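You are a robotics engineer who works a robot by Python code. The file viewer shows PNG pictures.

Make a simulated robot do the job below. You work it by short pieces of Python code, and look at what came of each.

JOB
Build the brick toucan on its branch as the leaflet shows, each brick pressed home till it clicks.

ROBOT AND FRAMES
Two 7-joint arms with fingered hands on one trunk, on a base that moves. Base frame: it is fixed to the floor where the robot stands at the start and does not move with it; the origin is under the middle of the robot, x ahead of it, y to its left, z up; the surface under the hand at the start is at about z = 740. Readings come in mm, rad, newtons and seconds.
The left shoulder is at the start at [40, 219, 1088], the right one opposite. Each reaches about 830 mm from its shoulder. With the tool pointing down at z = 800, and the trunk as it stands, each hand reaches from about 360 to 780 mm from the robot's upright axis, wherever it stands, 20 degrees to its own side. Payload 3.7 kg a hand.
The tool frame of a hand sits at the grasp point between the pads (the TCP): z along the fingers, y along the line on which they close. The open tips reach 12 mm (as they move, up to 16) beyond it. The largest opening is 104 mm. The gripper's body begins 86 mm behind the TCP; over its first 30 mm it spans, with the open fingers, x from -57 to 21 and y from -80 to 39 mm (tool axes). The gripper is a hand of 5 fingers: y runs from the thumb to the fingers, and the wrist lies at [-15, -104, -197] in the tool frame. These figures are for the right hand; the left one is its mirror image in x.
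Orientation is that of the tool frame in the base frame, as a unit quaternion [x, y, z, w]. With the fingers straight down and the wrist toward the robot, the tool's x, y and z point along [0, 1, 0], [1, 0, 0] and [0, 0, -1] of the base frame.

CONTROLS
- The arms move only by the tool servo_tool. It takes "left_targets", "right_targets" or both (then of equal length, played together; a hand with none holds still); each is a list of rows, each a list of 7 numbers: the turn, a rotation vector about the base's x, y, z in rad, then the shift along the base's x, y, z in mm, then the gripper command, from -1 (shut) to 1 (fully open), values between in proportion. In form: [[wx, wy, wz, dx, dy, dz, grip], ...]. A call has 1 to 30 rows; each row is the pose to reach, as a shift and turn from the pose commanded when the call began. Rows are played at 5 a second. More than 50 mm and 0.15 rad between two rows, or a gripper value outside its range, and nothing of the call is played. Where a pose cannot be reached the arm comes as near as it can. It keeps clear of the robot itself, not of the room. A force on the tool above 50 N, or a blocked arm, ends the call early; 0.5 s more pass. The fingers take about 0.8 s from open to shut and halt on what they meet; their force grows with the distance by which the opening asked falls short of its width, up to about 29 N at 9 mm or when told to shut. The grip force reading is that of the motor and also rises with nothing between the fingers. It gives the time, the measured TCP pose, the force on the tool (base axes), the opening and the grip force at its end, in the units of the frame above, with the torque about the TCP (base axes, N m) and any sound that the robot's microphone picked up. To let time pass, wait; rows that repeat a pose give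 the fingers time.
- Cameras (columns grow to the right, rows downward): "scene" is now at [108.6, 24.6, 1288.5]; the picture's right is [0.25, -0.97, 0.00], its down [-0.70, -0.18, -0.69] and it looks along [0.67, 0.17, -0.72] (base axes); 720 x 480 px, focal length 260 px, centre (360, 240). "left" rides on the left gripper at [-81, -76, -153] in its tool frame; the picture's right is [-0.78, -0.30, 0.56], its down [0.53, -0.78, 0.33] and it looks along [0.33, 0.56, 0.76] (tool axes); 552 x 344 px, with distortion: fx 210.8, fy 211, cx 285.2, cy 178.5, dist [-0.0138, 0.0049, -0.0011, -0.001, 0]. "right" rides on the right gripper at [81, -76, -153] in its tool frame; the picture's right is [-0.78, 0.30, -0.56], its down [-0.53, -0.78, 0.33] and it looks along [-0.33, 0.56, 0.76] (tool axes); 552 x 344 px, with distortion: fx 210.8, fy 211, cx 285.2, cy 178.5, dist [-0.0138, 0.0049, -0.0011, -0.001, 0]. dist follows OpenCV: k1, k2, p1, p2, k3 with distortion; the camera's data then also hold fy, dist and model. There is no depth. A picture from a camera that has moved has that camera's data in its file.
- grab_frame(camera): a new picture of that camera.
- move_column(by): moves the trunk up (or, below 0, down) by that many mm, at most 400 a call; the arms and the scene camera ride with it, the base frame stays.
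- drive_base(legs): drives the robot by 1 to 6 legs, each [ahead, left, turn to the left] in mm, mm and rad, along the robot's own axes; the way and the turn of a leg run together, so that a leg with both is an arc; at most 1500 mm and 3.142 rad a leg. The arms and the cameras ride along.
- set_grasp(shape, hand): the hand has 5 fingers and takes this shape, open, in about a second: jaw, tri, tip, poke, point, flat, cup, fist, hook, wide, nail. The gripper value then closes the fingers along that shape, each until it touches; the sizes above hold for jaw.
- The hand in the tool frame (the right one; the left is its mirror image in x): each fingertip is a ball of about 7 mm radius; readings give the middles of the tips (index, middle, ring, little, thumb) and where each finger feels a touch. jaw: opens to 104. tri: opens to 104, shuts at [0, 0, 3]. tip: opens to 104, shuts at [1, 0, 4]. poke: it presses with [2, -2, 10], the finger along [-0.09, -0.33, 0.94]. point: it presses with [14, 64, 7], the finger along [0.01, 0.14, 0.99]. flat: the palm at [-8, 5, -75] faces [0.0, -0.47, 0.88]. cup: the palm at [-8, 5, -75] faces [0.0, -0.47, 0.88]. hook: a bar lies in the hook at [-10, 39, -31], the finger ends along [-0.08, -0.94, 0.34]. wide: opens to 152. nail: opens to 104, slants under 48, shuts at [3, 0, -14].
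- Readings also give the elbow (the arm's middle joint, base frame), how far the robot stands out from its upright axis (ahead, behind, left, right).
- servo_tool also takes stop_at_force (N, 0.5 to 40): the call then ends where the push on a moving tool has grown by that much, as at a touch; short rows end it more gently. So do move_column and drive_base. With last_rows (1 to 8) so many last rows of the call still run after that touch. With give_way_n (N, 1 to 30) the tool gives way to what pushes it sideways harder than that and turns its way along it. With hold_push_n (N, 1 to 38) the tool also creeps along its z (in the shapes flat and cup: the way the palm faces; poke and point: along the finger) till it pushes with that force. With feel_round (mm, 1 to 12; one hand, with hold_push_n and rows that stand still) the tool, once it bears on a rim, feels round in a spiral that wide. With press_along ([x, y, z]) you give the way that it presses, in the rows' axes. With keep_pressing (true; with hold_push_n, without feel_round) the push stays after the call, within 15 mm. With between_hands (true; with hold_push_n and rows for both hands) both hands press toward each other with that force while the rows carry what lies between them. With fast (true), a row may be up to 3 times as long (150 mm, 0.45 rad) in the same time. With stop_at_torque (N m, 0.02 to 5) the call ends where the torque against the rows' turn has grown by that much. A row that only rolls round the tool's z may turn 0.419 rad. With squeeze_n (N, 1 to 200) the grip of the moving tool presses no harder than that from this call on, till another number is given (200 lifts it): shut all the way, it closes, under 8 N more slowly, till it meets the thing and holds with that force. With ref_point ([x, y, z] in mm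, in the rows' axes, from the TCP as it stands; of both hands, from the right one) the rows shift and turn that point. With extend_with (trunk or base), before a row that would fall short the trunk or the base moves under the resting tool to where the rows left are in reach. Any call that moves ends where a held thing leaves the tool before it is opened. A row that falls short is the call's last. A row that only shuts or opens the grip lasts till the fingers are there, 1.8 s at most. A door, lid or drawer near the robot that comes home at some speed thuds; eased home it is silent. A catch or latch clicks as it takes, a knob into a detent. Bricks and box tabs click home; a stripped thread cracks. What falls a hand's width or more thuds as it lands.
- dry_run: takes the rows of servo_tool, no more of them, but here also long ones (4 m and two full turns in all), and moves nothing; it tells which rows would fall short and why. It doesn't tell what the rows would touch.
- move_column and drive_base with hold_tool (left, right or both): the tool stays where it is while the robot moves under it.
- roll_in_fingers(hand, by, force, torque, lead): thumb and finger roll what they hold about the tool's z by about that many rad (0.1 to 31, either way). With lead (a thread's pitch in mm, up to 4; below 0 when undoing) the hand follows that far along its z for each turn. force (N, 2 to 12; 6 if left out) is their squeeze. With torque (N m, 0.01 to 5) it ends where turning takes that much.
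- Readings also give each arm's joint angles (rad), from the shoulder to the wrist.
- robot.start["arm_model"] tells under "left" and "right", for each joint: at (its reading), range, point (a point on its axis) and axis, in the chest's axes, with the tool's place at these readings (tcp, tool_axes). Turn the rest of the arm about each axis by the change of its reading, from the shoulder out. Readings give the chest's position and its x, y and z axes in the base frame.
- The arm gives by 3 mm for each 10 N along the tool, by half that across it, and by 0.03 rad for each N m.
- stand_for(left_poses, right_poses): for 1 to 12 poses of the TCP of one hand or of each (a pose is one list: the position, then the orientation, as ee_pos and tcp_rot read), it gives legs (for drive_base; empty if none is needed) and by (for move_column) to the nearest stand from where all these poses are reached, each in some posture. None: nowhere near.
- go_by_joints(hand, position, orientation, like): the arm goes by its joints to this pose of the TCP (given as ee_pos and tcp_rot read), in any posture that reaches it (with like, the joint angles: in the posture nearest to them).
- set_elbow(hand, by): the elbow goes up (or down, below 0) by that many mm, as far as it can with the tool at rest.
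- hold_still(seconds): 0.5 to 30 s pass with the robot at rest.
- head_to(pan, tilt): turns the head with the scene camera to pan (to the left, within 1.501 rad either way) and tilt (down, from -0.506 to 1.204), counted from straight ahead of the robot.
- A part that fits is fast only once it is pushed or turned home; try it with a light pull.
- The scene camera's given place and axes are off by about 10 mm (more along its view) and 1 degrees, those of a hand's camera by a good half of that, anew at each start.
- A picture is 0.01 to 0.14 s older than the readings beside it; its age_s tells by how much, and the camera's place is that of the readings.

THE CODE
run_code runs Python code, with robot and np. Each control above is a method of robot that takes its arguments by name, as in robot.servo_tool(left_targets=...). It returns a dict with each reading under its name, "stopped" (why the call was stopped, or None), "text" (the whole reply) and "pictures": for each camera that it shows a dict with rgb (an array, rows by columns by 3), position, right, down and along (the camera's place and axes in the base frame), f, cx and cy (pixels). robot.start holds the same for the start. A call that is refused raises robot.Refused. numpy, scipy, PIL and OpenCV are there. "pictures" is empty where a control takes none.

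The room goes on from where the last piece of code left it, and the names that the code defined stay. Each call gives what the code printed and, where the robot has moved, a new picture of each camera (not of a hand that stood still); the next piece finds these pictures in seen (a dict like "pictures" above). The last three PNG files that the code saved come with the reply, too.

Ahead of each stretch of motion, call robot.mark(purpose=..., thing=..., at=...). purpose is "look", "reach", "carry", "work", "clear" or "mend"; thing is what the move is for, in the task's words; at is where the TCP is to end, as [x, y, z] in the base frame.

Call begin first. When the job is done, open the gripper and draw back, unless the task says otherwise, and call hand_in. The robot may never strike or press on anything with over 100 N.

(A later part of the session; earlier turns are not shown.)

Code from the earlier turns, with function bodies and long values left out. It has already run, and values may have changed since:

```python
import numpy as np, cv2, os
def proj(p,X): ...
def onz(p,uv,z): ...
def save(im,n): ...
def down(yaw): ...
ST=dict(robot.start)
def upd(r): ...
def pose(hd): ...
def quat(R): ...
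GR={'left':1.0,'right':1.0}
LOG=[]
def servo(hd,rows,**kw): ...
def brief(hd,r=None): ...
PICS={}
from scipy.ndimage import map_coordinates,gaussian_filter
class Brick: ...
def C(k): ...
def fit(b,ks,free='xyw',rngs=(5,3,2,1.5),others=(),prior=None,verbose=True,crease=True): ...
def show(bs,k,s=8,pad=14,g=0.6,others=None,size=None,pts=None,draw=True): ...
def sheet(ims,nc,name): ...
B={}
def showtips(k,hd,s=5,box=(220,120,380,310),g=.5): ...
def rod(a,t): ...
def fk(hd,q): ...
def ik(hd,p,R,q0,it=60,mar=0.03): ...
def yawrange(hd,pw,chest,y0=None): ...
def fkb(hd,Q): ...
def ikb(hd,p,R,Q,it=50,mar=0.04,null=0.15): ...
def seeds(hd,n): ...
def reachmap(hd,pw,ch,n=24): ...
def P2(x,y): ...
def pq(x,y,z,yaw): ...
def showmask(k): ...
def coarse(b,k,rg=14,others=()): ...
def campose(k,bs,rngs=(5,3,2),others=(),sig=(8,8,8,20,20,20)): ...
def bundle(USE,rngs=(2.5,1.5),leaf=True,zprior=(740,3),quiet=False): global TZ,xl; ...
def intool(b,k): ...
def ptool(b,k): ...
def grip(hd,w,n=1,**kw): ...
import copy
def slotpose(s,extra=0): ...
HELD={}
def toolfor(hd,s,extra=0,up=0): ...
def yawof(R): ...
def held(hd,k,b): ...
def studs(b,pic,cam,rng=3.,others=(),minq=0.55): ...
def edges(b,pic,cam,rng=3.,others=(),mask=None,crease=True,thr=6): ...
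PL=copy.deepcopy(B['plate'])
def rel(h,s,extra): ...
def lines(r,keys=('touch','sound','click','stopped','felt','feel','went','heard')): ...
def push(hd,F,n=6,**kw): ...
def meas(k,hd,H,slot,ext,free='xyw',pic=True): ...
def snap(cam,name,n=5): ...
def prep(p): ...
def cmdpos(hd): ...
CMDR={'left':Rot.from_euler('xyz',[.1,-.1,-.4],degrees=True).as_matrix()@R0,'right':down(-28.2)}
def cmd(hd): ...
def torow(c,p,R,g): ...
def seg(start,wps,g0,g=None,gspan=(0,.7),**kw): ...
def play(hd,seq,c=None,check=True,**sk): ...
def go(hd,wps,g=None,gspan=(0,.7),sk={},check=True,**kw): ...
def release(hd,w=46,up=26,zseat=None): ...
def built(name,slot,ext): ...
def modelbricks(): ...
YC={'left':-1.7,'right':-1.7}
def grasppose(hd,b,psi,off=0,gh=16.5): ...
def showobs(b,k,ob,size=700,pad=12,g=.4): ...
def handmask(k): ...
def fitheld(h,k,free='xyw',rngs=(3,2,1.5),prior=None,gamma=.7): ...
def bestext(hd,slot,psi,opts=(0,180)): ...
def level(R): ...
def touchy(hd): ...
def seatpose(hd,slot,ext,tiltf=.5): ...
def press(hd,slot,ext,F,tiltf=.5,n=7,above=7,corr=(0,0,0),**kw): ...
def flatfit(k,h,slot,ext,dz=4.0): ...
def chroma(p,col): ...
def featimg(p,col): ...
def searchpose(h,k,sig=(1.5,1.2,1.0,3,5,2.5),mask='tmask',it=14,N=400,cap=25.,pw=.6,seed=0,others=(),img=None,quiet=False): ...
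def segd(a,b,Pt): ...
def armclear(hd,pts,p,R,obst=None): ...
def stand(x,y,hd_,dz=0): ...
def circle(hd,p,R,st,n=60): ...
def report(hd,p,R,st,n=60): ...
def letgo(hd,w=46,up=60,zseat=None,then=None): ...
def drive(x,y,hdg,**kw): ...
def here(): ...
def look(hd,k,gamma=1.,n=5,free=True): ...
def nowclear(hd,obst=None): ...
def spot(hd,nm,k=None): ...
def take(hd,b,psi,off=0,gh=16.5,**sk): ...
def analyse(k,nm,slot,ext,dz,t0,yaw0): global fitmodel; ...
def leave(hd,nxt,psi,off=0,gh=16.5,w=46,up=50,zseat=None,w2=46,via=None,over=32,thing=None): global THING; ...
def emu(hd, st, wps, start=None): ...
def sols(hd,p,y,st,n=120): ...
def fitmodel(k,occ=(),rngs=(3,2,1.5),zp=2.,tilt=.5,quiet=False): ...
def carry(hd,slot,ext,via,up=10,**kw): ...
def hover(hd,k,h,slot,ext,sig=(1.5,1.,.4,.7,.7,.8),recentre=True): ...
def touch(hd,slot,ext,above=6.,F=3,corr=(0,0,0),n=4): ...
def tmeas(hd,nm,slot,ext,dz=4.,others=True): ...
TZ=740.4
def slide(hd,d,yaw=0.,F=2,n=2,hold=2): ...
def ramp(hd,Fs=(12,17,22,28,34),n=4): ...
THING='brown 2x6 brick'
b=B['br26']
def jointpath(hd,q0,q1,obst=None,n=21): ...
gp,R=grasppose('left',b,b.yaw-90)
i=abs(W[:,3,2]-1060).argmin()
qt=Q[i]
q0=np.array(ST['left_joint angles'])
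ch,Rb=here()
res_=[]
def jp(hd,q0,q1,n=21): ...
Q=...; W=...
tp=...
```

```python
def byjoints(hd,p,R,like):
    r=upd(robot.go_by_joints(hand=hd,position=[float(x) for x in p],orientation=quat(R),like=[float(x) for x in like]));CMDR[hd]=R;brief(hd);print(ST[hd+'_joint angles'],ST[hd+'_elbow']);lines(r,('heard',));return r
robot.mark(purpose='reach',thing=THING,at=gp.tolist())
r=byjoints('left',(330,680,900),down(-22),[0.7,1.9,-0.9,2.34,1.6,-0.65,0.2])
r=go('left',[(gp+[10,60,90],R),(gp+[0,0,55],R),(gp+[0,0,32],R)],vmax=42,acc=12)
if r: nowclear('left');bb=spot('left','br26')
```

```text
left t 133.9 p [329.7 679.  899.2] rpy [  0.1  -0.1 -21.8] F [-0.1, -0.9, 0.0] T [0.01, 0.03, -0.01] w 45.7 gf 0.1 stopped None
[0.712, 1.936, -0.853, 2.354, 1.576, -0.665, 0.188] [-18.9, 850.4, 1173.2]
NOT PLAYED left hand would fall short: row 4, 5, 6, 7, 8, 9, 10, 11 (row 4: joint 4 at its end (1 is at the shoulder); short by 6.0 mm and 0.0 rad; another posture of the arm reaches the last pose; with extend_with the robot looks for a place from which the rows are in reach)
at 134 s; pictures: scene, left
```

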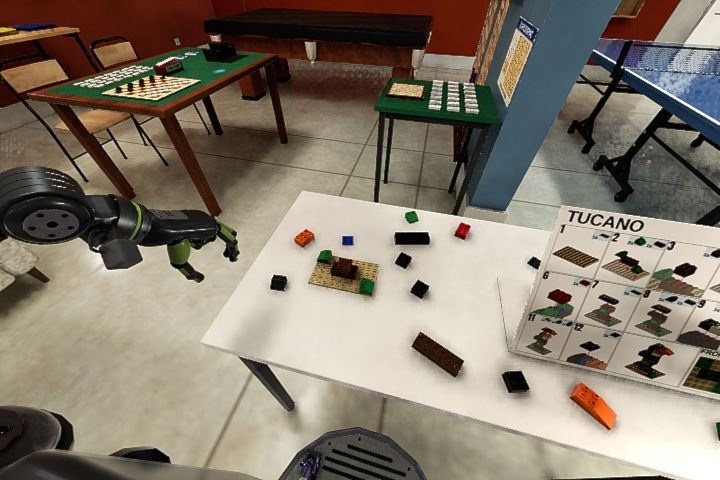

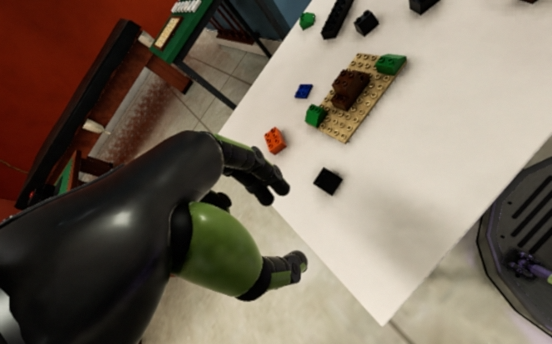

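```python
look('left','l_left')
for nm in('or23','ksB'):
    b_=copy.deepcopy(B[nm]);fit(b_,['l_left']);print('   was',B[nm].t.round(1),round(B[nm].yaw,1));B[nm].set(*b_.t,b_.yaw)
sheet([show([B[n]],'l_left',size=400,pad=6,g=.4) for n in('or23','ksB')],2,'b.png')
r=go('left',[(np.array([405,590,880.]),R),(np.array([405,420,850.]),R),(gp+[0,10,60],R),(gp+[0,0,32],R)],vmax=42,acc=12,blend=30)
if r: nowclear('left');bb=spot('left','br26')
```

```text
read-cmd [-0.4 -1.  -0.9] [ 0.06 -0.1   0.24]
or23 [565.4 628.1 740.4] rpy [  0.    0.  -22.7] n 159 med 0.1 bias -0.37 sd [0.27 0.17 0.57]
   was [564.9 629.2 740.4] -23.6
ksB [410.7 628.9 740.4] rpy [   0.    0. -174.] n 126 med 0.09 bias -0.45 sd [0.16 0.1  0.52]
   was [410.2 630.8 740.4] -175.0
left t 138.2 p [340.8 252.8 789.8] rpy [ -0.1   0.1 -22.7] F [0.2, -0.6, -0.4] T [-0.01, 0.0, 0.04] w 45.7 gf 0.1 stopped None
elbow [286.2, 583.3, 894.6] {'up': 437, 'fore': 262, 'wrist': 215, 'hand': 119, 'cam': 232} [ 0.885  0.159 -1.372  2.103  0.353 -1.742  1.18 ]
read-cmd [-1.4  3.3  0.7] [-0.06  0.1  -0.06]
br26 [342.4 246.  740.4] rpy [ 0.   0.  67.4] n 234 med 0.1 bias -0.52 sd [0.07 0.09 0.13]
    was [340.1 250.2 740.4] 67.3
at 138 s; pictures: scene, left, b.png, a.png
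```

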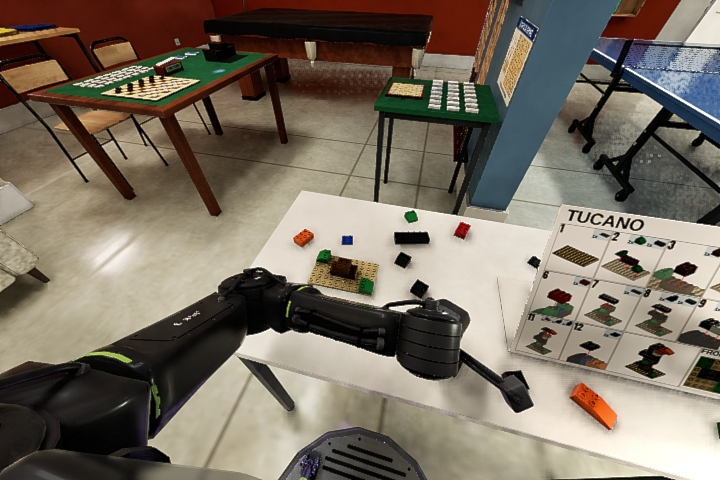

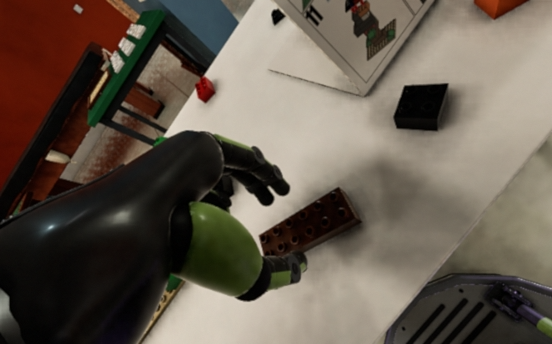

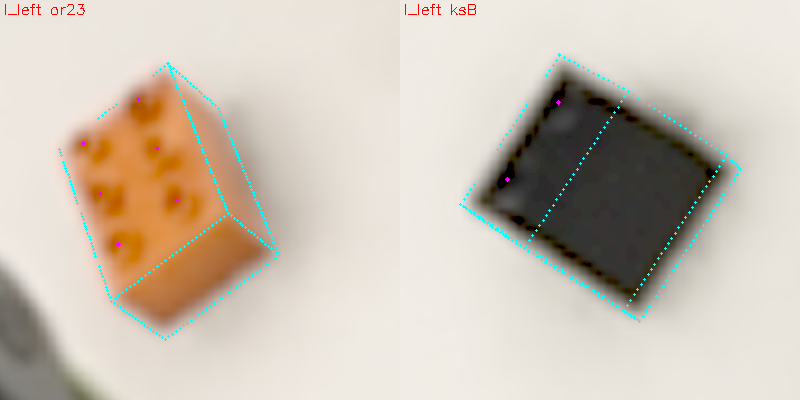

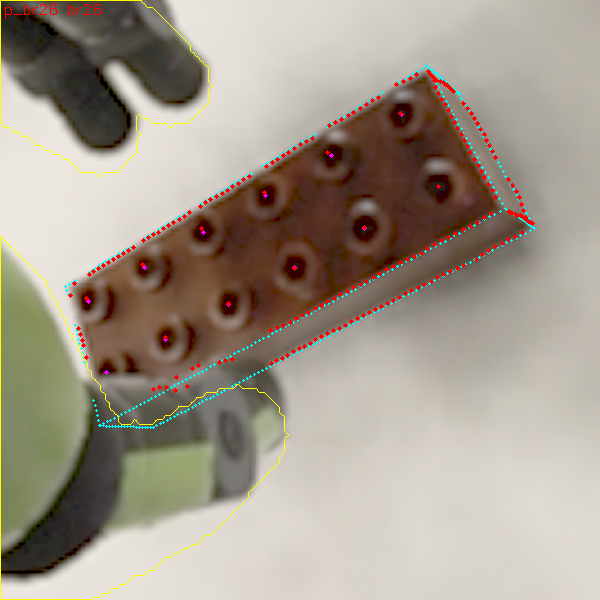

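```python
def take(hd,b,psi,off=0,gh=16.5,**sk):
    gp,R=grasppose(hd,b,psi,off,gh);c=cmd(hd)
    robot.mark(purpose='reach',thing=THING,at=gp.tolist())
    mid=np.array([gp[0],gp[1],(c[0][2]*2+gp[2])/3])
    r=play(hd,seg(c,[(mid,R),(gp,R)],GR[hd],vmax=10,acc=6,wmax=.05,blend=4),c,stop_at_force=5)
    if r is None or r['stopped']: return None
    k='g_'+b.name;look(hd,k);h=copy.deepcopy(b);h.t[2]=TZ-.6*(pose(hd)[0][2]-cmd(hd)[0][2]);fit(h,[k],rngs=(4,2.5,1.5));ptool(h,k);Rt,tt=intool(h,k)
    want=R.T@(b.t-gp)
    if abs(tt[0]-want[0])>(1.6 if b.flat or b.nx<=2 else 3.5):
        print('off centre by',tt[0]-want[0]);c=cmd(hd);play(hd,[(c[0]+R@[tt[0]-want[0],0,0],c[1],GR[hd])]*2,c,False);tt[0]=want[0]
    r=servo(hd,[[0,0,0,0,0,0,-1.]],**sk);brief(hd);lines(r,('touch','heard'))
    HELD[hd]=(R.T@b.R,np.array([tt[0],YC[hd],tt[2]]));return h
H=take('left',bb,bb.yaw-90,0,16.)
EXT=bestext('left','br26',-90);c=cmd('left')
r=carry('left','br26',EXT,[(c[0]+[0,0,70],c[1])])
k='o_br26';look('left',k);H=hover('left',k,H,'br26',EXT);nowclear('left')
```

```text
left t 140.0 p [343.8 246.  756.5] rpy [ -0.1   0.1 -22.7] F [0.1, -0.1, -0.4] T [0.0, 0.03, -0.02] w 45.7 gf 0.1 stopped None
read-cmd [0.3 0.5 0.4] [-0.06  0.1  -0.1 ]
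br26 [341.6 249.3 740.2] rpy [ 0.   0.  67.4] n 165 med 0.08 bias -0.52 sd [0.1  0.09 0.18]
br26 in tool [ 2.8 -3.3 15.9] rot [-0.  -0.   0.1]
left t 141.7 p [343.7 245.8 756.8] rpy [ -0.1   0.1 -22.7] F [-1.0, -0.3, 0.4] T [-0.03, -0.03, -0.01] w 22.2 gf 28.8 stopped None
    left_touch: [[-8.2, 15.9, 4.2], [8.5, 15.2, 4.5], -, -, [0.8, -16.2, 3.1]]
left t 145.4 p [481.1 481.5 811.7] rpy [ -0.1   0.1 -88.3] F [0.2, 0.0, -0.6] T [0.0, 0.02, 0.0] w 21.8 gf 28.1 stopped None
    left_touch: [[-7.8, 14.7, 3.8], [9.2, 14.8, 3.9], -, -, [0.4, -15.4, 3.7]]
read-cmd [ 1.1 -0.5  0.7] [ 0.11  0.12 -0.06]
search [ 0.1 -1.1  0.7  1.4  0.5  0.4] score [274.6] from [198.3] br26 in tool [ 3.  -3.1 16.6] rot [ 1.4 -0.5 -0.4]
br26 [482.8 485.4 794.4] rpy [ 1.5 -0.5  1.6] n 132 med 0.1 bias -0.25 sd [0.08 0.15 0.24]
br26 in tool [ 3.  -3.3 16.6] rot [ 1.4 -0.5 -0.2]
model [483.5 483.7 744. ] [0.09, 0.0, -88.75] n 254 med 0.09 sd [0.28 0.19 0.55 0.45 0.5  0.25 0.14]
  off slot: world [-0.6  1.6  5.6] rot [ 1.5 -0.4  0.2]
elbow [253.2, 752.3, 970.3] {'up': 583, 'fore': 430, 'wrist': 393, 'hand': 316, 'cam': 438} [ 1.026  0.737 -1.     1.559  1.663 -1.321 -0.897]
at 145 s; pictures: scene, left, a.png
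```

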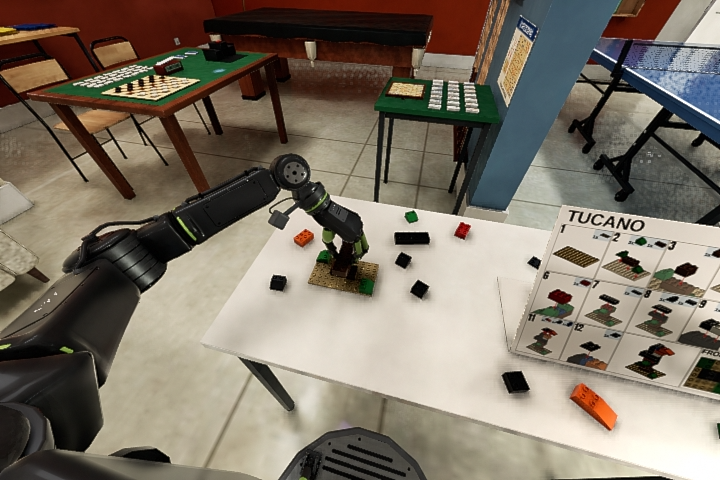

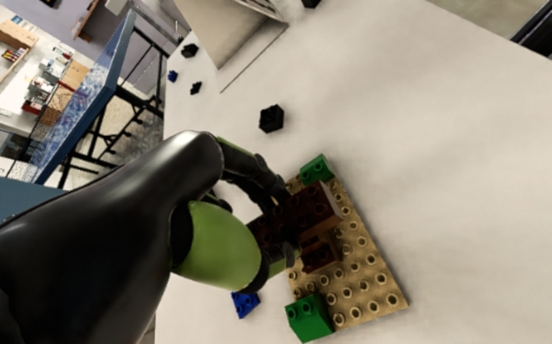

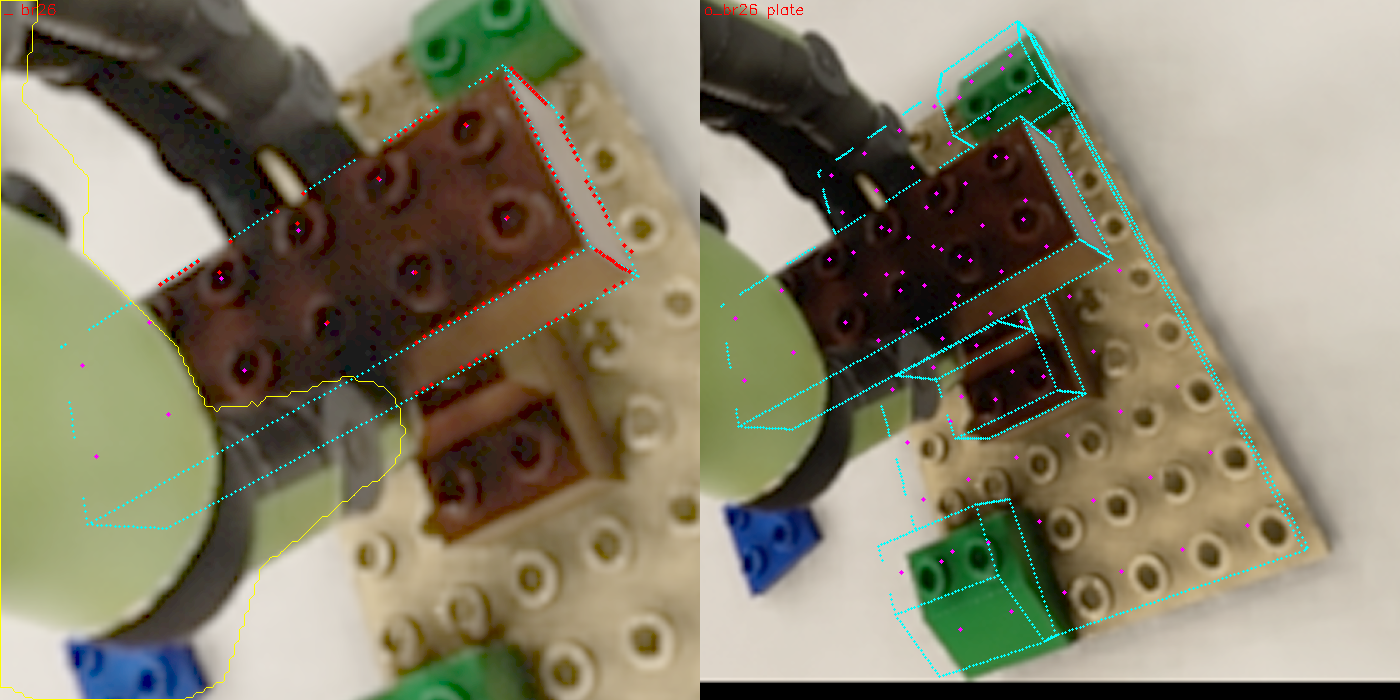

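```python
def coarsemodel(k,occ=(),rg=12):
    cam=C(k);PL.set(PL.t[0],PL.t[1],TZ,PL.yaw);bs=[PL]+modelbricks();Ws=[];Ts=[]
    for b in bs:
        X,T,K=b.samples(cam,bs+list(occ),step=2.5);Ws.append(X@b.R.T+b.t);Ts.append(T@b.R.T)
    W=np.vstack(Ws);T=np.vstack(Ts);uv=proj(cam,W);tn=proj(cam,W+T*.5)-uv;tn/=np.linalg.norm(tn,axis=1,keepdims=True);nr=np.c_[-tn[:,1],tn[:,0]]
    im=gaussian_filter(PICS[k]['rgb'].astype(np.float32),(.8,.8,0));gy,gx=np.gradient(im,axis=(0,1));m=PICS[k].get('mask')
    if m is not None: gx=gx*(m==0)[...,None];gy=gy*(m==0)[...,None]
    best=(-1,)
    for dx in np.arange(-rg,rg+.1,1.):
        for dy in np.arange(-rg,rg+.1,1.):
            i=np.nan_to_num(proj(cam,W+[dx,dy,0])).round().astype(int);ok=(i[:,0]>=0)&(i[:,0]<im.shape[1])&(i[:,1]>=0)&(i[:,1]<im.shape[0]);i=i[ok]
            s=np.sqrt(np.linalg.norm(gx[i[:,1],i[:,0]]*nr[ok,:1]+gy[i[:,1],i[:,0]]*nr[ok,1:],axis=1)).sum()
            if s>best[0]: best=(s,dx,dy)
    PL.t[:2]+=best[1:];print('coarse',best[1:],end=' ')
fitmodel0=fitmodel
def fitmodel(k,occ=(),rngs=(3,2,1.5),rg=10,**kw):
    coarsemodel(k,occ,rg);return fitmodel0(k,occ,rngs,**kw)
PL.set(483.6,483.8,TZ,-88.2)
H=hover('left','o_br26',H,'br26',EXT)
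for nm in('k22L','bluep'):
    b_=copy.deepcopy(B[nm]);b_.t[:2]=onz(C('o_br26'),proj(C('o_br26'),b_.t+[0,0,5])+coarse(b_,'o_br26',9),TZ+5)[:2];fit(b_,['o_br26']);print('   was',B[nm].t.round(1))
snap('scene','s9');print(PICS['o_br26']['position'],ST['chest position'],ST['chest axes'])
```

```text
search [ 0.2 -1.3  0.5  0.8  0.1  0.2] score [276.4] from [206.7] br26 in tool [ 3.2 -3.1 17.1] rot [ 2.2 -0.6 -0.5]
br26 [483.  485.4 793.9] rpy [ 2.2 -0.6  1.6] n 132 med 0.1 bias -0.14 sd [0.09 0.15 0.24]
br26 in tool [ 3.2 -3.3 17.1] rot [ 2.2 -0.6 -0.2]
coarse (np.float64(-4.0), np.float64(3.0)) model [480.2 486.7 739.1] [-0.11, -0.15, -88.39] n 549 med 0.06 sd [0.13 0.06 0.23 0.15 0.28 0.07 0.09]
  off slot: world [ 2.8 -1.5 10. ] rot [ 2.4 -0.6 -0.2]
k22L [479.1 301.3 740.4] rpy [  0.   0. -23.] n 92 med 0.08 bias -0.6 sd [0.13 0.2  0.91]
   was [481.1 297.8 740.4]
bluep [589.1 513.4 740.4] rpy [ 0.   0.  16.6] n 31 med 0.11 bias 0.1 sd [0.8  0.31 1.36]
   was [595.3 511.2 740.4]
[396.10896248 556.92756965 962.9319052 ] [1.3, 329.7, 1087.8] [[1.0, 0.0066, -0.0007], [-0.0066, 1.0, 0.001], [0.0007, -0.001, 1.0]]
at 145 s; pictures: a.png
```

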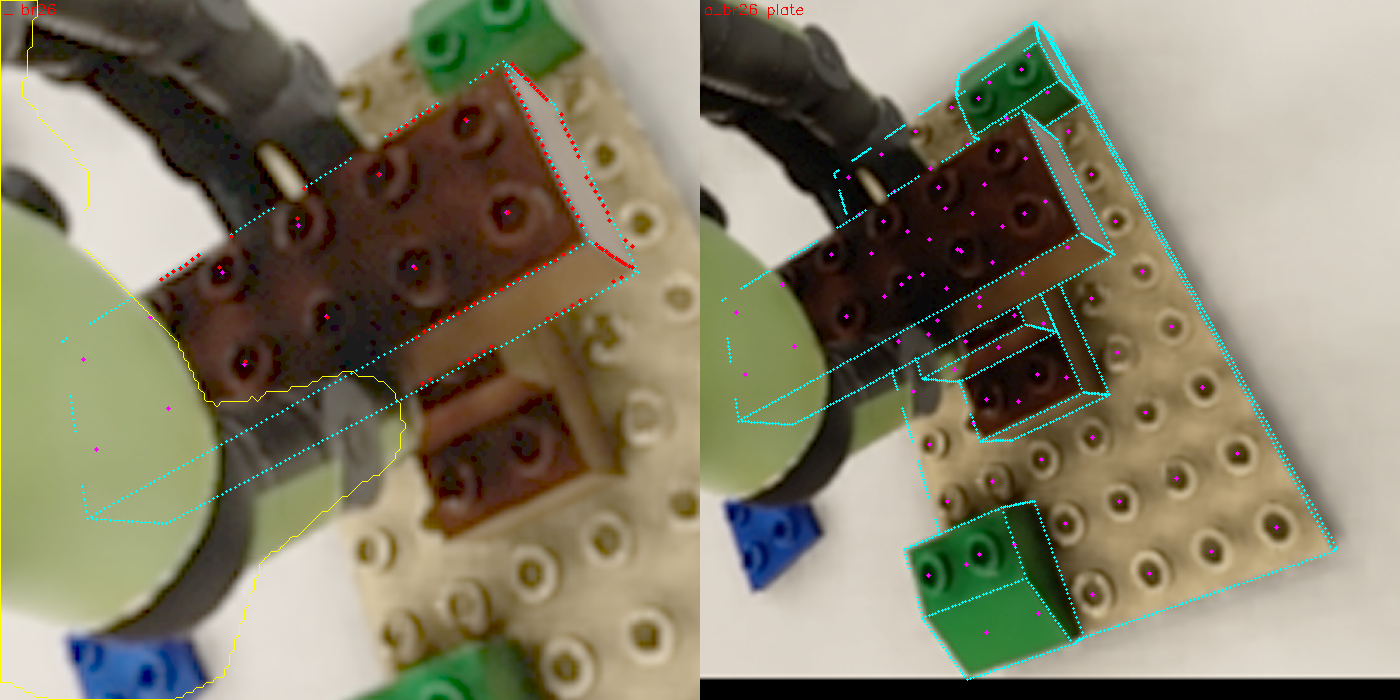

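```python
r=touch('left','br26',EXT)
d,yw=tmeas('left','br26','br26',EXT)
```

```text
seat [477.2 483.5 801. ] [  0.     0.   -88.07]
left t 146.3 p [479.1 483.6 807.3] rpy [ -0.1   0.1 -88.3] F [0.7, -0.2, -0.6] T [-0.02, 0.0, 0.02] w 21.8 gf 29.4 stopped None
    left_touch: [[-8.2, 15.0, 4.0], [9.2, 14.6, 3.8], -, -, [1.4, -15.9, 2.6]]
left t 147.3 p [479.5 483.9 804.1] rpy [ -0.1   0.1 -88.3] F [-0.5, 0.7, 1.6] T [0.0, -0.03, 0.03] w 21.8 gf 28.4 stopped None
    left_touch: [[-8.1, 14.7, 4.4], [9.0, 15.6, 4.3], -, -, [0.8, -15.9, 2.6]]
above seat 3.1
coarse (np.float64(3.0), np.float64(-1.0)) model [483.4 485.7 740.7] [-0.27, -0.13, -88.28] n 520 med 0.06 sd [0.15 0.06 0.24 0.17 0.33 0.07 0.09]
t4_br26 off [-0.88 -0.41] [-0.95 -0.01] yaw -0.7 -0.3 tcp over seat 18.6 br26 in tool [ 3.3 -1.8 14.6] rot [-0.2  0.2 -0.3]
at 147 s; pictures: scene, left, a.png
```

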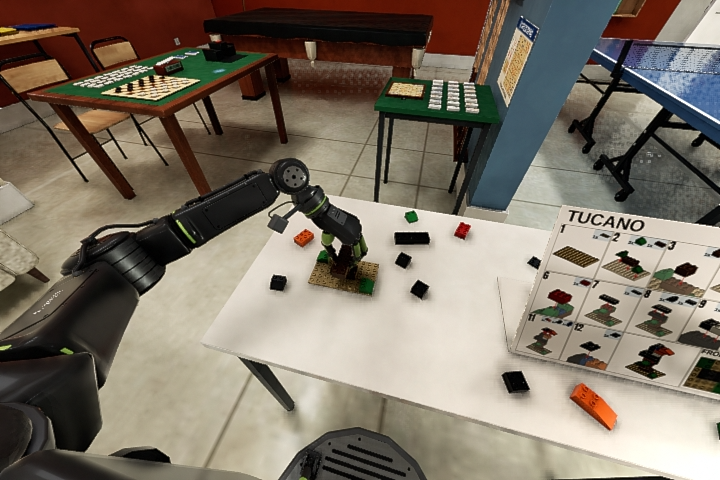

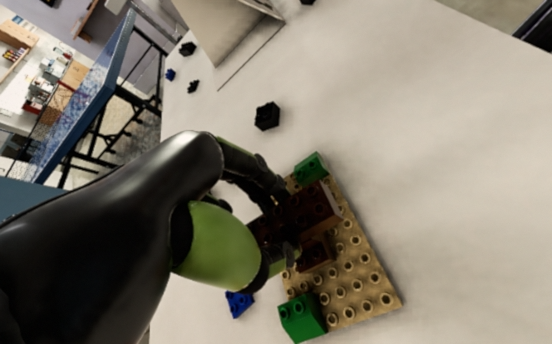

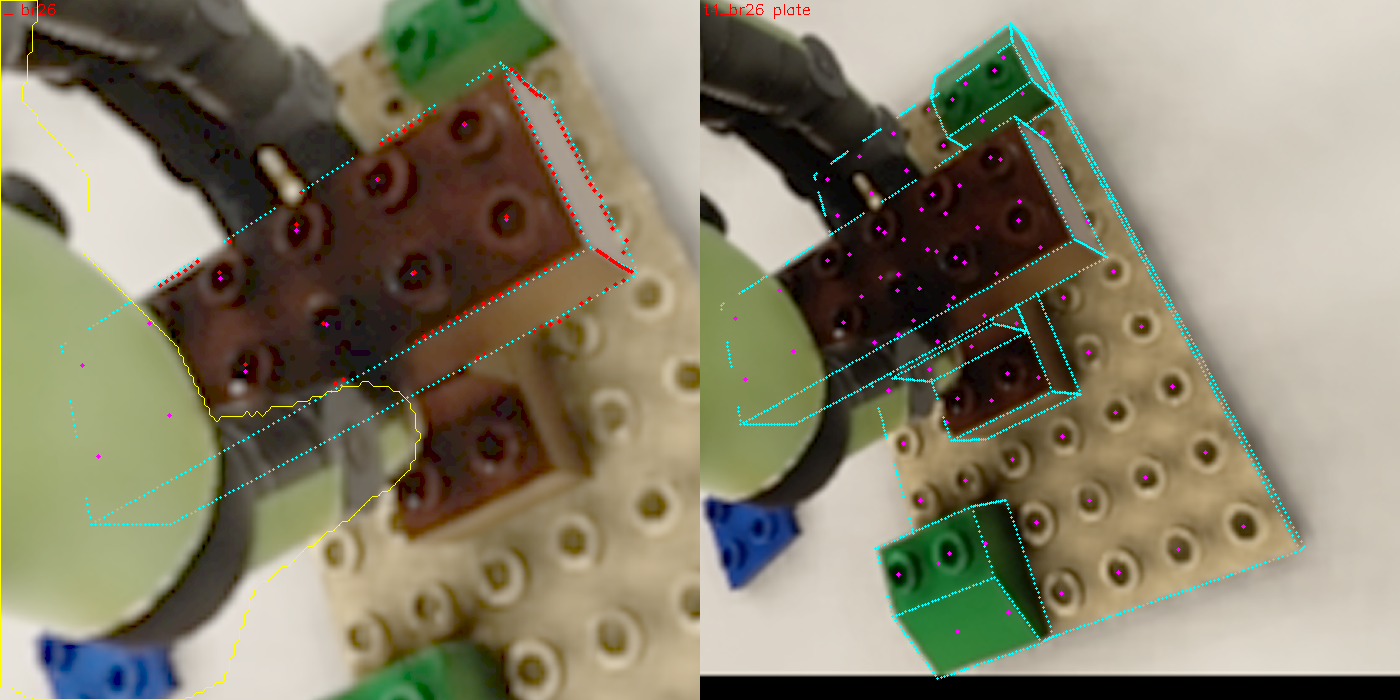

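```python
r=ramp('left',(18,24),5)
d,yw=tmeas('left','br26','br26',EXT,0 if 'heard' in r else 4)
```

```text
left t 148.5 p [479.3 482.6 799.9] rpy [  0.5  -0.2 -87.9] F [0.9, 2.7, 17.0] T [0.09, 0.06, 0.04] w 22.3 gf 29.0 stopped None
    left_touch: [[-8.6, 14.4, 3.6], [7.5, 14.4, 3.4], -, -, [0.3, -16.5, 2.6]]
left t 149.7 p [478.7 483.7 799.3] rpy [  0.6  -0.5 -88.1] F [0.3, 1.7, 22.8] T [0.05, 0.02, 0.01] w 22.4 gf 28.7 stopped None
    left_touch: [[-7.6, 13.5, 3.5], [8.4, 14.2, 2.9], -, -, [0.3, -17.5, 3.2]]
    heard: click
coarse (np.float64(0.0), np.float64(-1.0)) model [483.  485.3 740.5] [-0.23, -0.08, -88.37] n 512 med 0.07 sd [0.15 0.07 0.23 0.16 0.28 0.07 0.09]
t5_br26 off [-0.17 -0.14] [-0.26  0.24] yaw -0.3 0.1 tcp over seat 14.0 br26 in tool [ 4.1 -1.9 14. ] rot [ 0.4  0.8 -0.2]
at 150 s; pictures: scene, left, a.png
```

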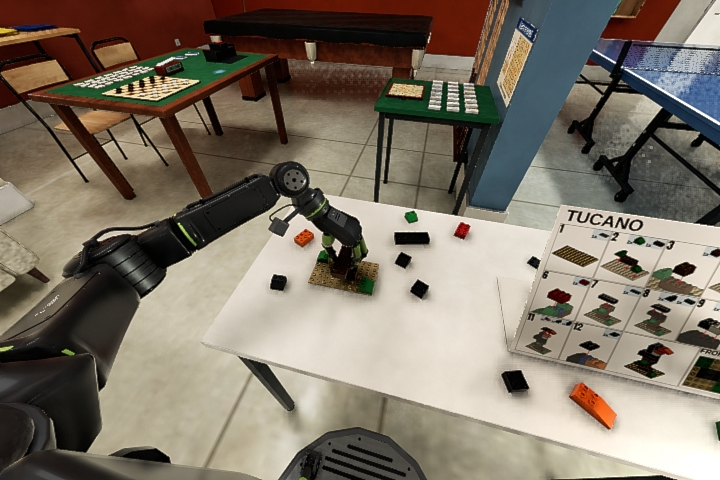

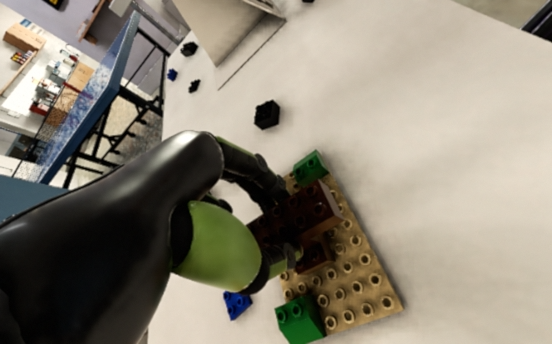

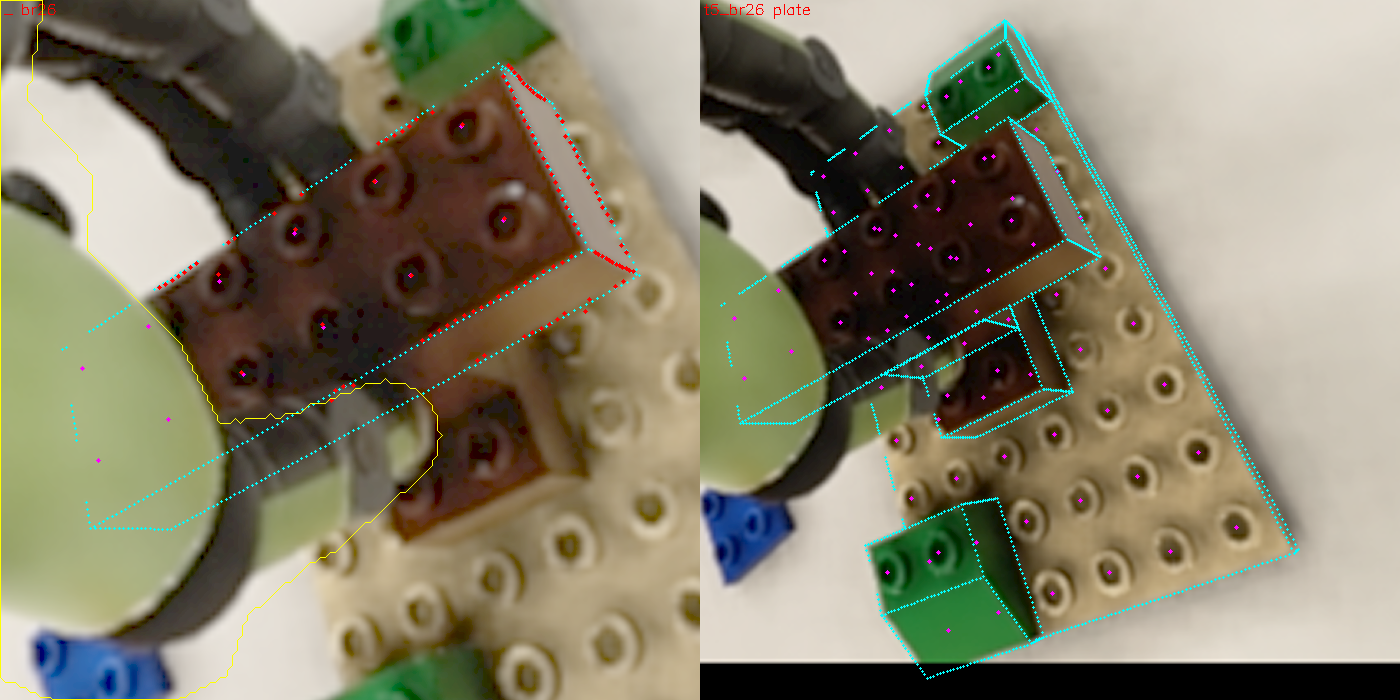

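```python
built('br26','br26',EXT)
b=B['bluep'];b.t[:2]=[592,512]
r=leave('left','bluep',b.yaw-90,gh=11,zseat=pose('left')[0][2],up=40,thing='blue 2x2 plate',via=[(np.array([570,505,838.]),down(-80))],over=26)
bb=spot('left','bluep');nowclear('left')
```

```text
left t 151.8 p [479.  483.3 798. ] rpy [ -0.1   0.  -88.1] F [0.4, -0.5, -0.2] T [-0.03, 0.0, 0.01] w 46.7 gf 0.0 stopped None
left t 154.7 p [592.4 510.4 778.6] rpy [ -0.1   0.1 -74.3] F [0.2, 0.1, -0.3] T [-0.04, -0.04, 0.03] w 46.7 gf 0.1 stopped None
read-cmd [-0.5  0.   1.5] [0.1  0.13 0.12]
bluep [594.7 511.  740.4] rpy [ 0.   0.  15.6] n 111 med 0.14 bias -0.58 sd [0.12 0.09 0.5 ]
    was [592.  512.  740.4] 15.6
elbow [295.3, 694.4, 970.7] {'up': 546, 'fore': 458, 'wrist': 428, 'hand': 376, 'cam': 430} [ 1.103  0.513 -0.965  0.986  1.583 -1.272 -1.037]
at 155 s; pictures: scene, left, a.png
```

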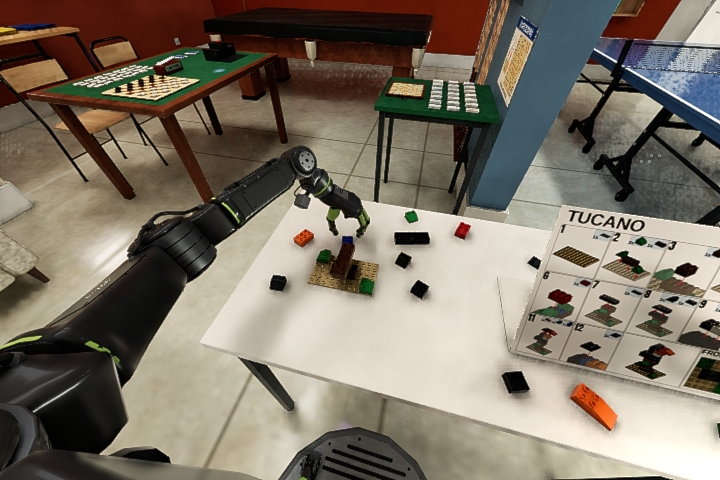

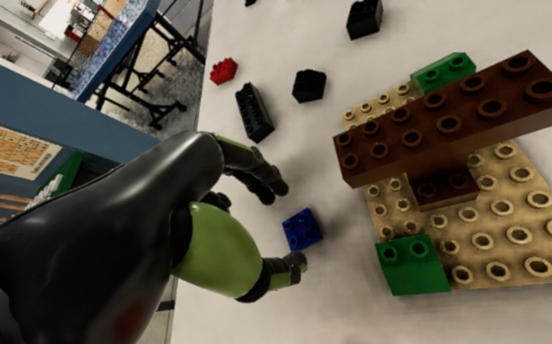

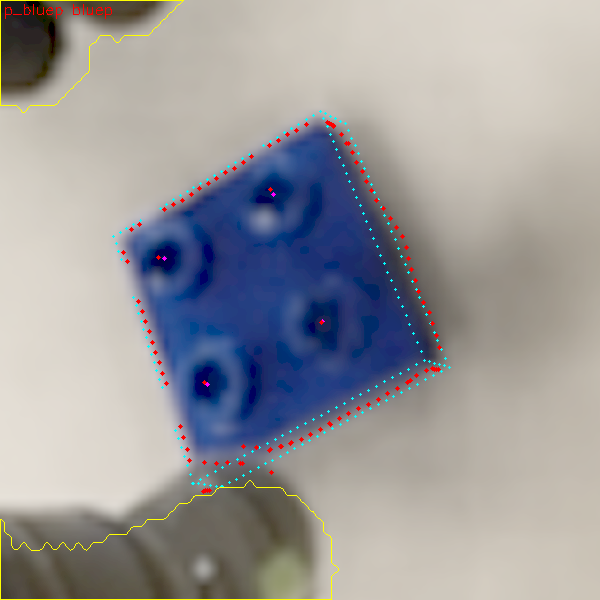

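```python
def takeflat(hd,b,psi,sq=None):
    gp,R=grasppose(hd,b,psi,0,11.);c=cmd(hd)
    robot.mark(purpose='reach',thing=THING,at=gp.tolist())
    r=play(hd,seg(c,[(np.r_[gp[:2],c[0][2]-6],R),(gp+[0,0,4],R)],GR[hd],vmax=10,acc=6,wmax=.05,blend=4),c,stop_at_force=4)
    r=push(hd,2.5,4)
    k='g_'+b.name;look(hd,k,free=False);h=copy.deepcopy(b);fit(h,[k],rngs=(4,2.5,1.5));ptool(h,k);print(ST[hd+'_fingertips']);return h
H=takeflat('left',bb,bb.yaw-90);save(show([H],'g_bluep',size=700,pad=24),'a.png')
```

```text
left t 156.1 p [594.7 510.  755.6] rpy [ -0.1   0.1 -74.3] F [0.9, 0.0, -0.1] T [0.02, -0.03, 0.04] w 46.7 gf 0.0 stopped None
left t 157.3 p [595.5 508.7 751.6] rpy [  0.    0.  -74.3] F [-0.3, 0.4, 0.8] T [-0.05, 0.02, 0.0] w 46.7 gf 0.1 stopped None
    left_touch: [-, [12.4, 28.9, 12.3], -, -, -]
bluep [594.9 511.5 740.4] rpy [ 0.   0.  16.2] n 85 med 0.08 bias -0.46 sd [0.13 0.11 0.59]
bluep in tool [ 0.2 -2.8 11.2] rot [0.  0.  0.5]
[[-7.8, 30.4, 3.9], [8.2, 30.1, 4.4], [24.6, -7.2, -55.3], [35.9, -8.8, -62.3], [0.4, -30.9, 2.9]]
at 157 s; pictures: scene, left, a.png
```

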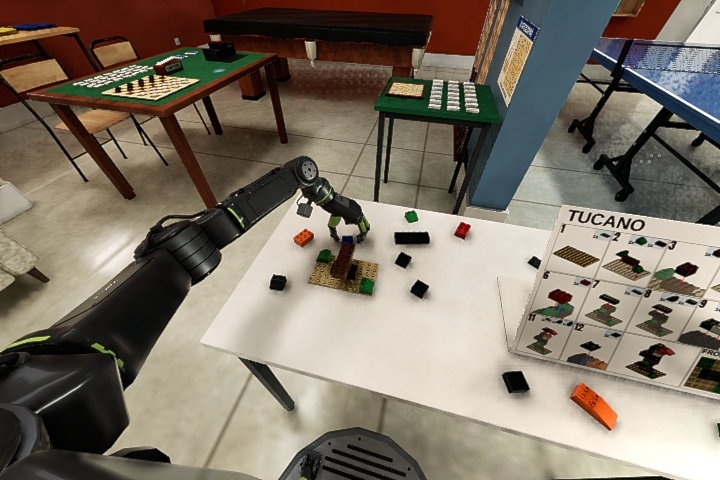

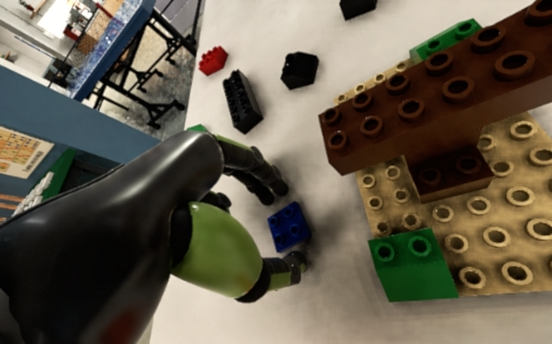

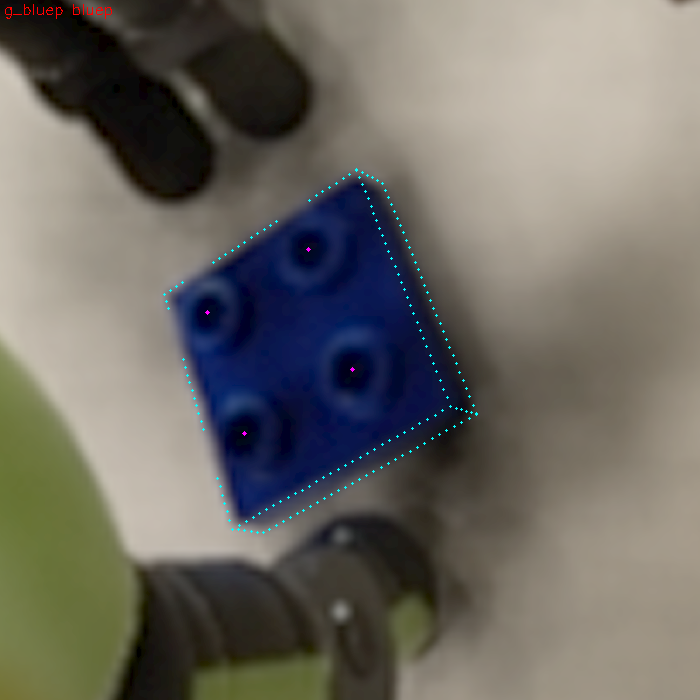

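```python
r=servo('left',[[0,0,0,0,0,0,-1.]]*2,hold_push_n=4,squeeze_n=20);brief('left');lines(r);print(ST['left_fingertips'])
k='h_bluep';look('left',k,free=False);h=copy.deepcopy(H);i1=fitheld(h,k,'xyw');h2=copy.deepcopy(h);i2=fitheld(h2,k,'xyzuvw',prior=dict(x=3,y=3,z=1.5,u=5,v=5,w=3));save(np.hstack([i1,i2]),'a.png')
```

```text
left t 159.0 p [593.4 509.3 752.9] rpy [  0.    0.  -74.1] F [-0.4, -0.2, 3.6] T [0.06, 0.02, 0.01] w 25.0 gf 4.6 stopped None
    left_touch: [[-8.9, 14.6, 7.2], [9.1, 14.0, 6.8], -, -, [0.4, -17.3, 6.0]]
[[-9.3, 18.8, 3.5], [8.7, 18.6, 3.9], [24.8, -6.3, -59.2], [35.5, -8.2, -63.9], [-0.1, -22.5, 2.4]]
bluep [594.7 512.4 740.4] rpy [ 0.   0.  16.5] n 55 med 0.09 bias -0.68 sd [0.15 0.17 0.67]
bluep in tool [ 2.1 -2.7 12.5] rot [0.  0.  0.6]
bluep [594.9 511.6 740.8] rpy [ -0.1 -10.4  16.5] n 70 med 0.08 bias -1.36 sd [0.93 0.85 1.49 4.32 2.54 1.96]
bluep in tool [ 2.1 -1.8 12.1] rot [ -0.1 -10.4   0.6]
at 159 s; pictures: scene, left, a.png
```

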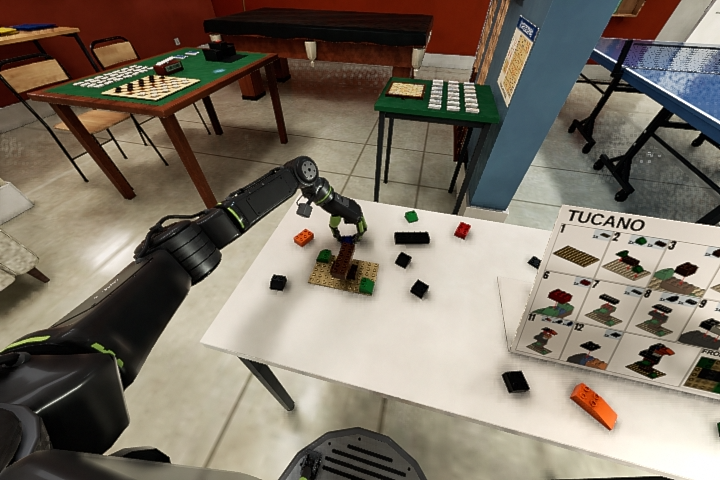

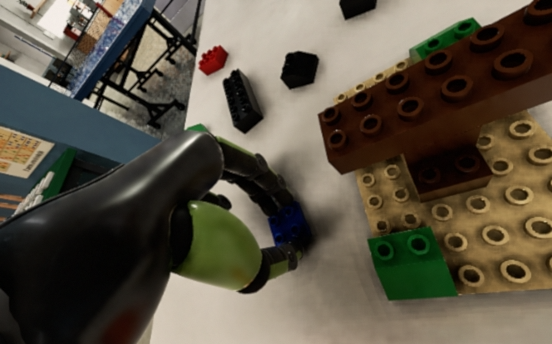

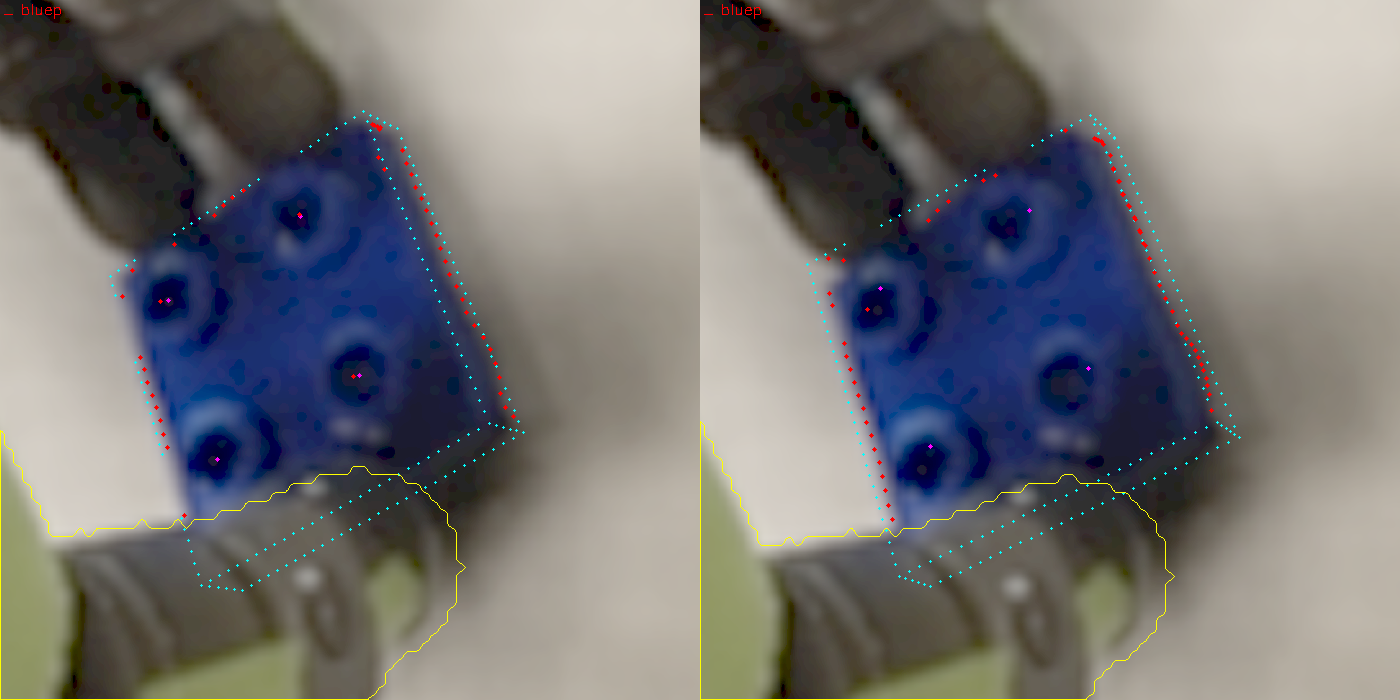

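```python
HELD['left']=intool(h,'h_bluep');H=h
PL.set(PL.t[0],PL.t[1],TZ,PL.yaw);EXT=bestext('left','bluep',-90,(0,90,180,270))
robot.mark(purpose='carry',thing=THING,at=toolfor('left','bluep',EXT)[0].tolist())
c=cmd('left')
r=play('left',[(c[0]+[0,0,z],c[1],-1) for z in(2,5,10,17,25)],c);print(ST['left_fingertips'])
k='h2_bluep';look('left',k);h=held('left',k,H);h=searchpose(h,k,(1.5,1.5,1.5,5,5,2));save(show([h],k,size=700,pad=14,g=.45),'a.png')
```

```text
left t 160.5 p [594.7 510.4 765.7] rpy [ -0.1   0.1 -74.1] F [-0.8, 0.2, 0.1] T [0.0, 0.05, 0.03] w 9.7 gf 0.0 stopped stopped in row 5 (left hand): the held thing left the tool; the commanded pose is now the measured one
[[-8.2, 10.8, 4.7], [9.2, 9.8, 3.7], [24.5, -7.0, -54.9], [37.6, -7.5, -62.3], [0.0, -12.6, 3.4]]
read-cmd [-0.3  0.6  0.4] [0.1  0.13 0.25]
search [-5.3 -1.6  5.1 11.9  9.1 -3.3] score [140.7] from [57.6] bluep in tool [-1.9 -6.2 16.8] rot [11.6 -9.5  2.9]
at 161 s; pictures: scene, left, a.png
```

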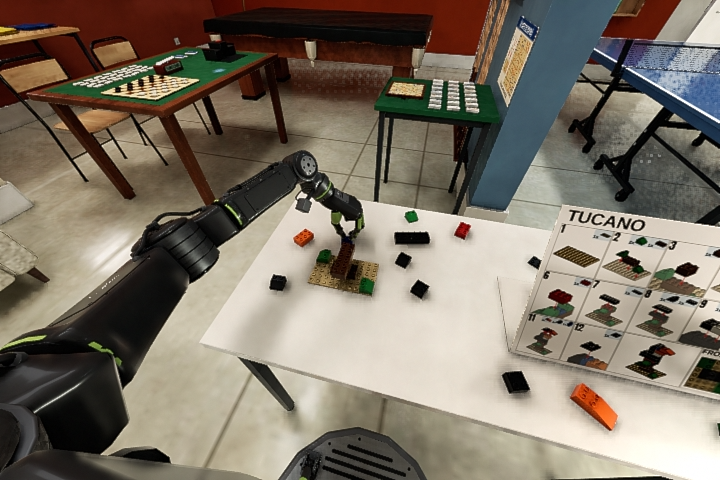

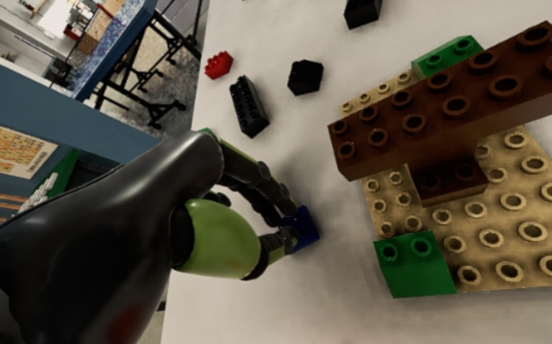

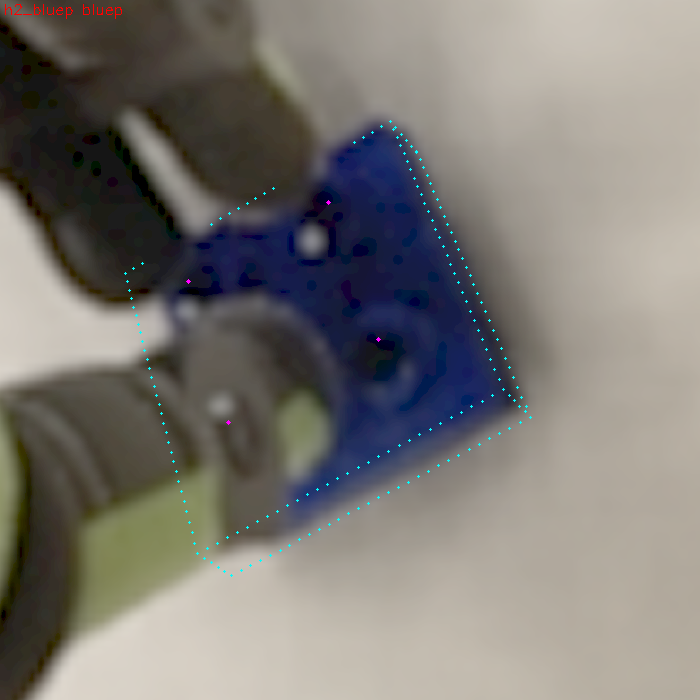

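```python
robot.mark(purpose='mend',thing=THING,at=[594.,510.,752.])
def shape(hd,s):
    r=upd(robot.set_grasp(shape=s,hand=hd));GR[hd]=1.0;brief(hd);print(ST[hd+'_fingertips']);return r
shape('left','nail')
r=grip('left',42,1)
k='n_bluep';look('left',k);b=copy.deepcopy(B['bluep']);b.t[:2]=[594.8,511.5];ob=fit(b,[k],rngs=(4,3,2));ptool(b,k);bb=b
save(np.hstack([showtips(k,'left',5,(220,150,360,290)),showobs(b,k,ob,700,20)]),'a.png')
```

```text
left t 161.5 p [594.8 510.3 765.8] rpy [ -0.1   0.1 -74.3] F [0.0, -0.2, 0.0] T [0.01, 0.01, -0.01] w 96.4 gf 0.1 stopped None
[[-1.5, 56.9, 2.4], [9.1, -5.1, -45.2], [24.5, -7.0, -54.9], [37.6, -7.5, -62.3], [0.0, -56.7, 2.1]]
left t 163.5 p [594.8 510.4 765.7] rpy [ -0.1   0.1 -74.1] F [0.1, -0.1, 0.7] T [-0.01, 0.02, -0.04] w 41.6 gf 0.2 stopped None
[[-0.9, 27.2, -13.0], [8.1, -4.3, -46.9], [24.5, -7.0, -54.9], [37.6, -7.5, -62.3], [-1.6, -27.8, -14.6]]
read-cmd [-1.1  1.5  0.5] [0.06 0.08 0.17]
bluep [595.1 511.  740.4] rpy [ 0.   0.  15.7] n 98 med 0.11 bias -0.4 sd [0.13 0.09 0.57]
bluep in tool [-0.3 -2.2 24.8] rot [-0.1 -0.1 -0. ]
at 163 s; pictures: scene, left, a.png
```

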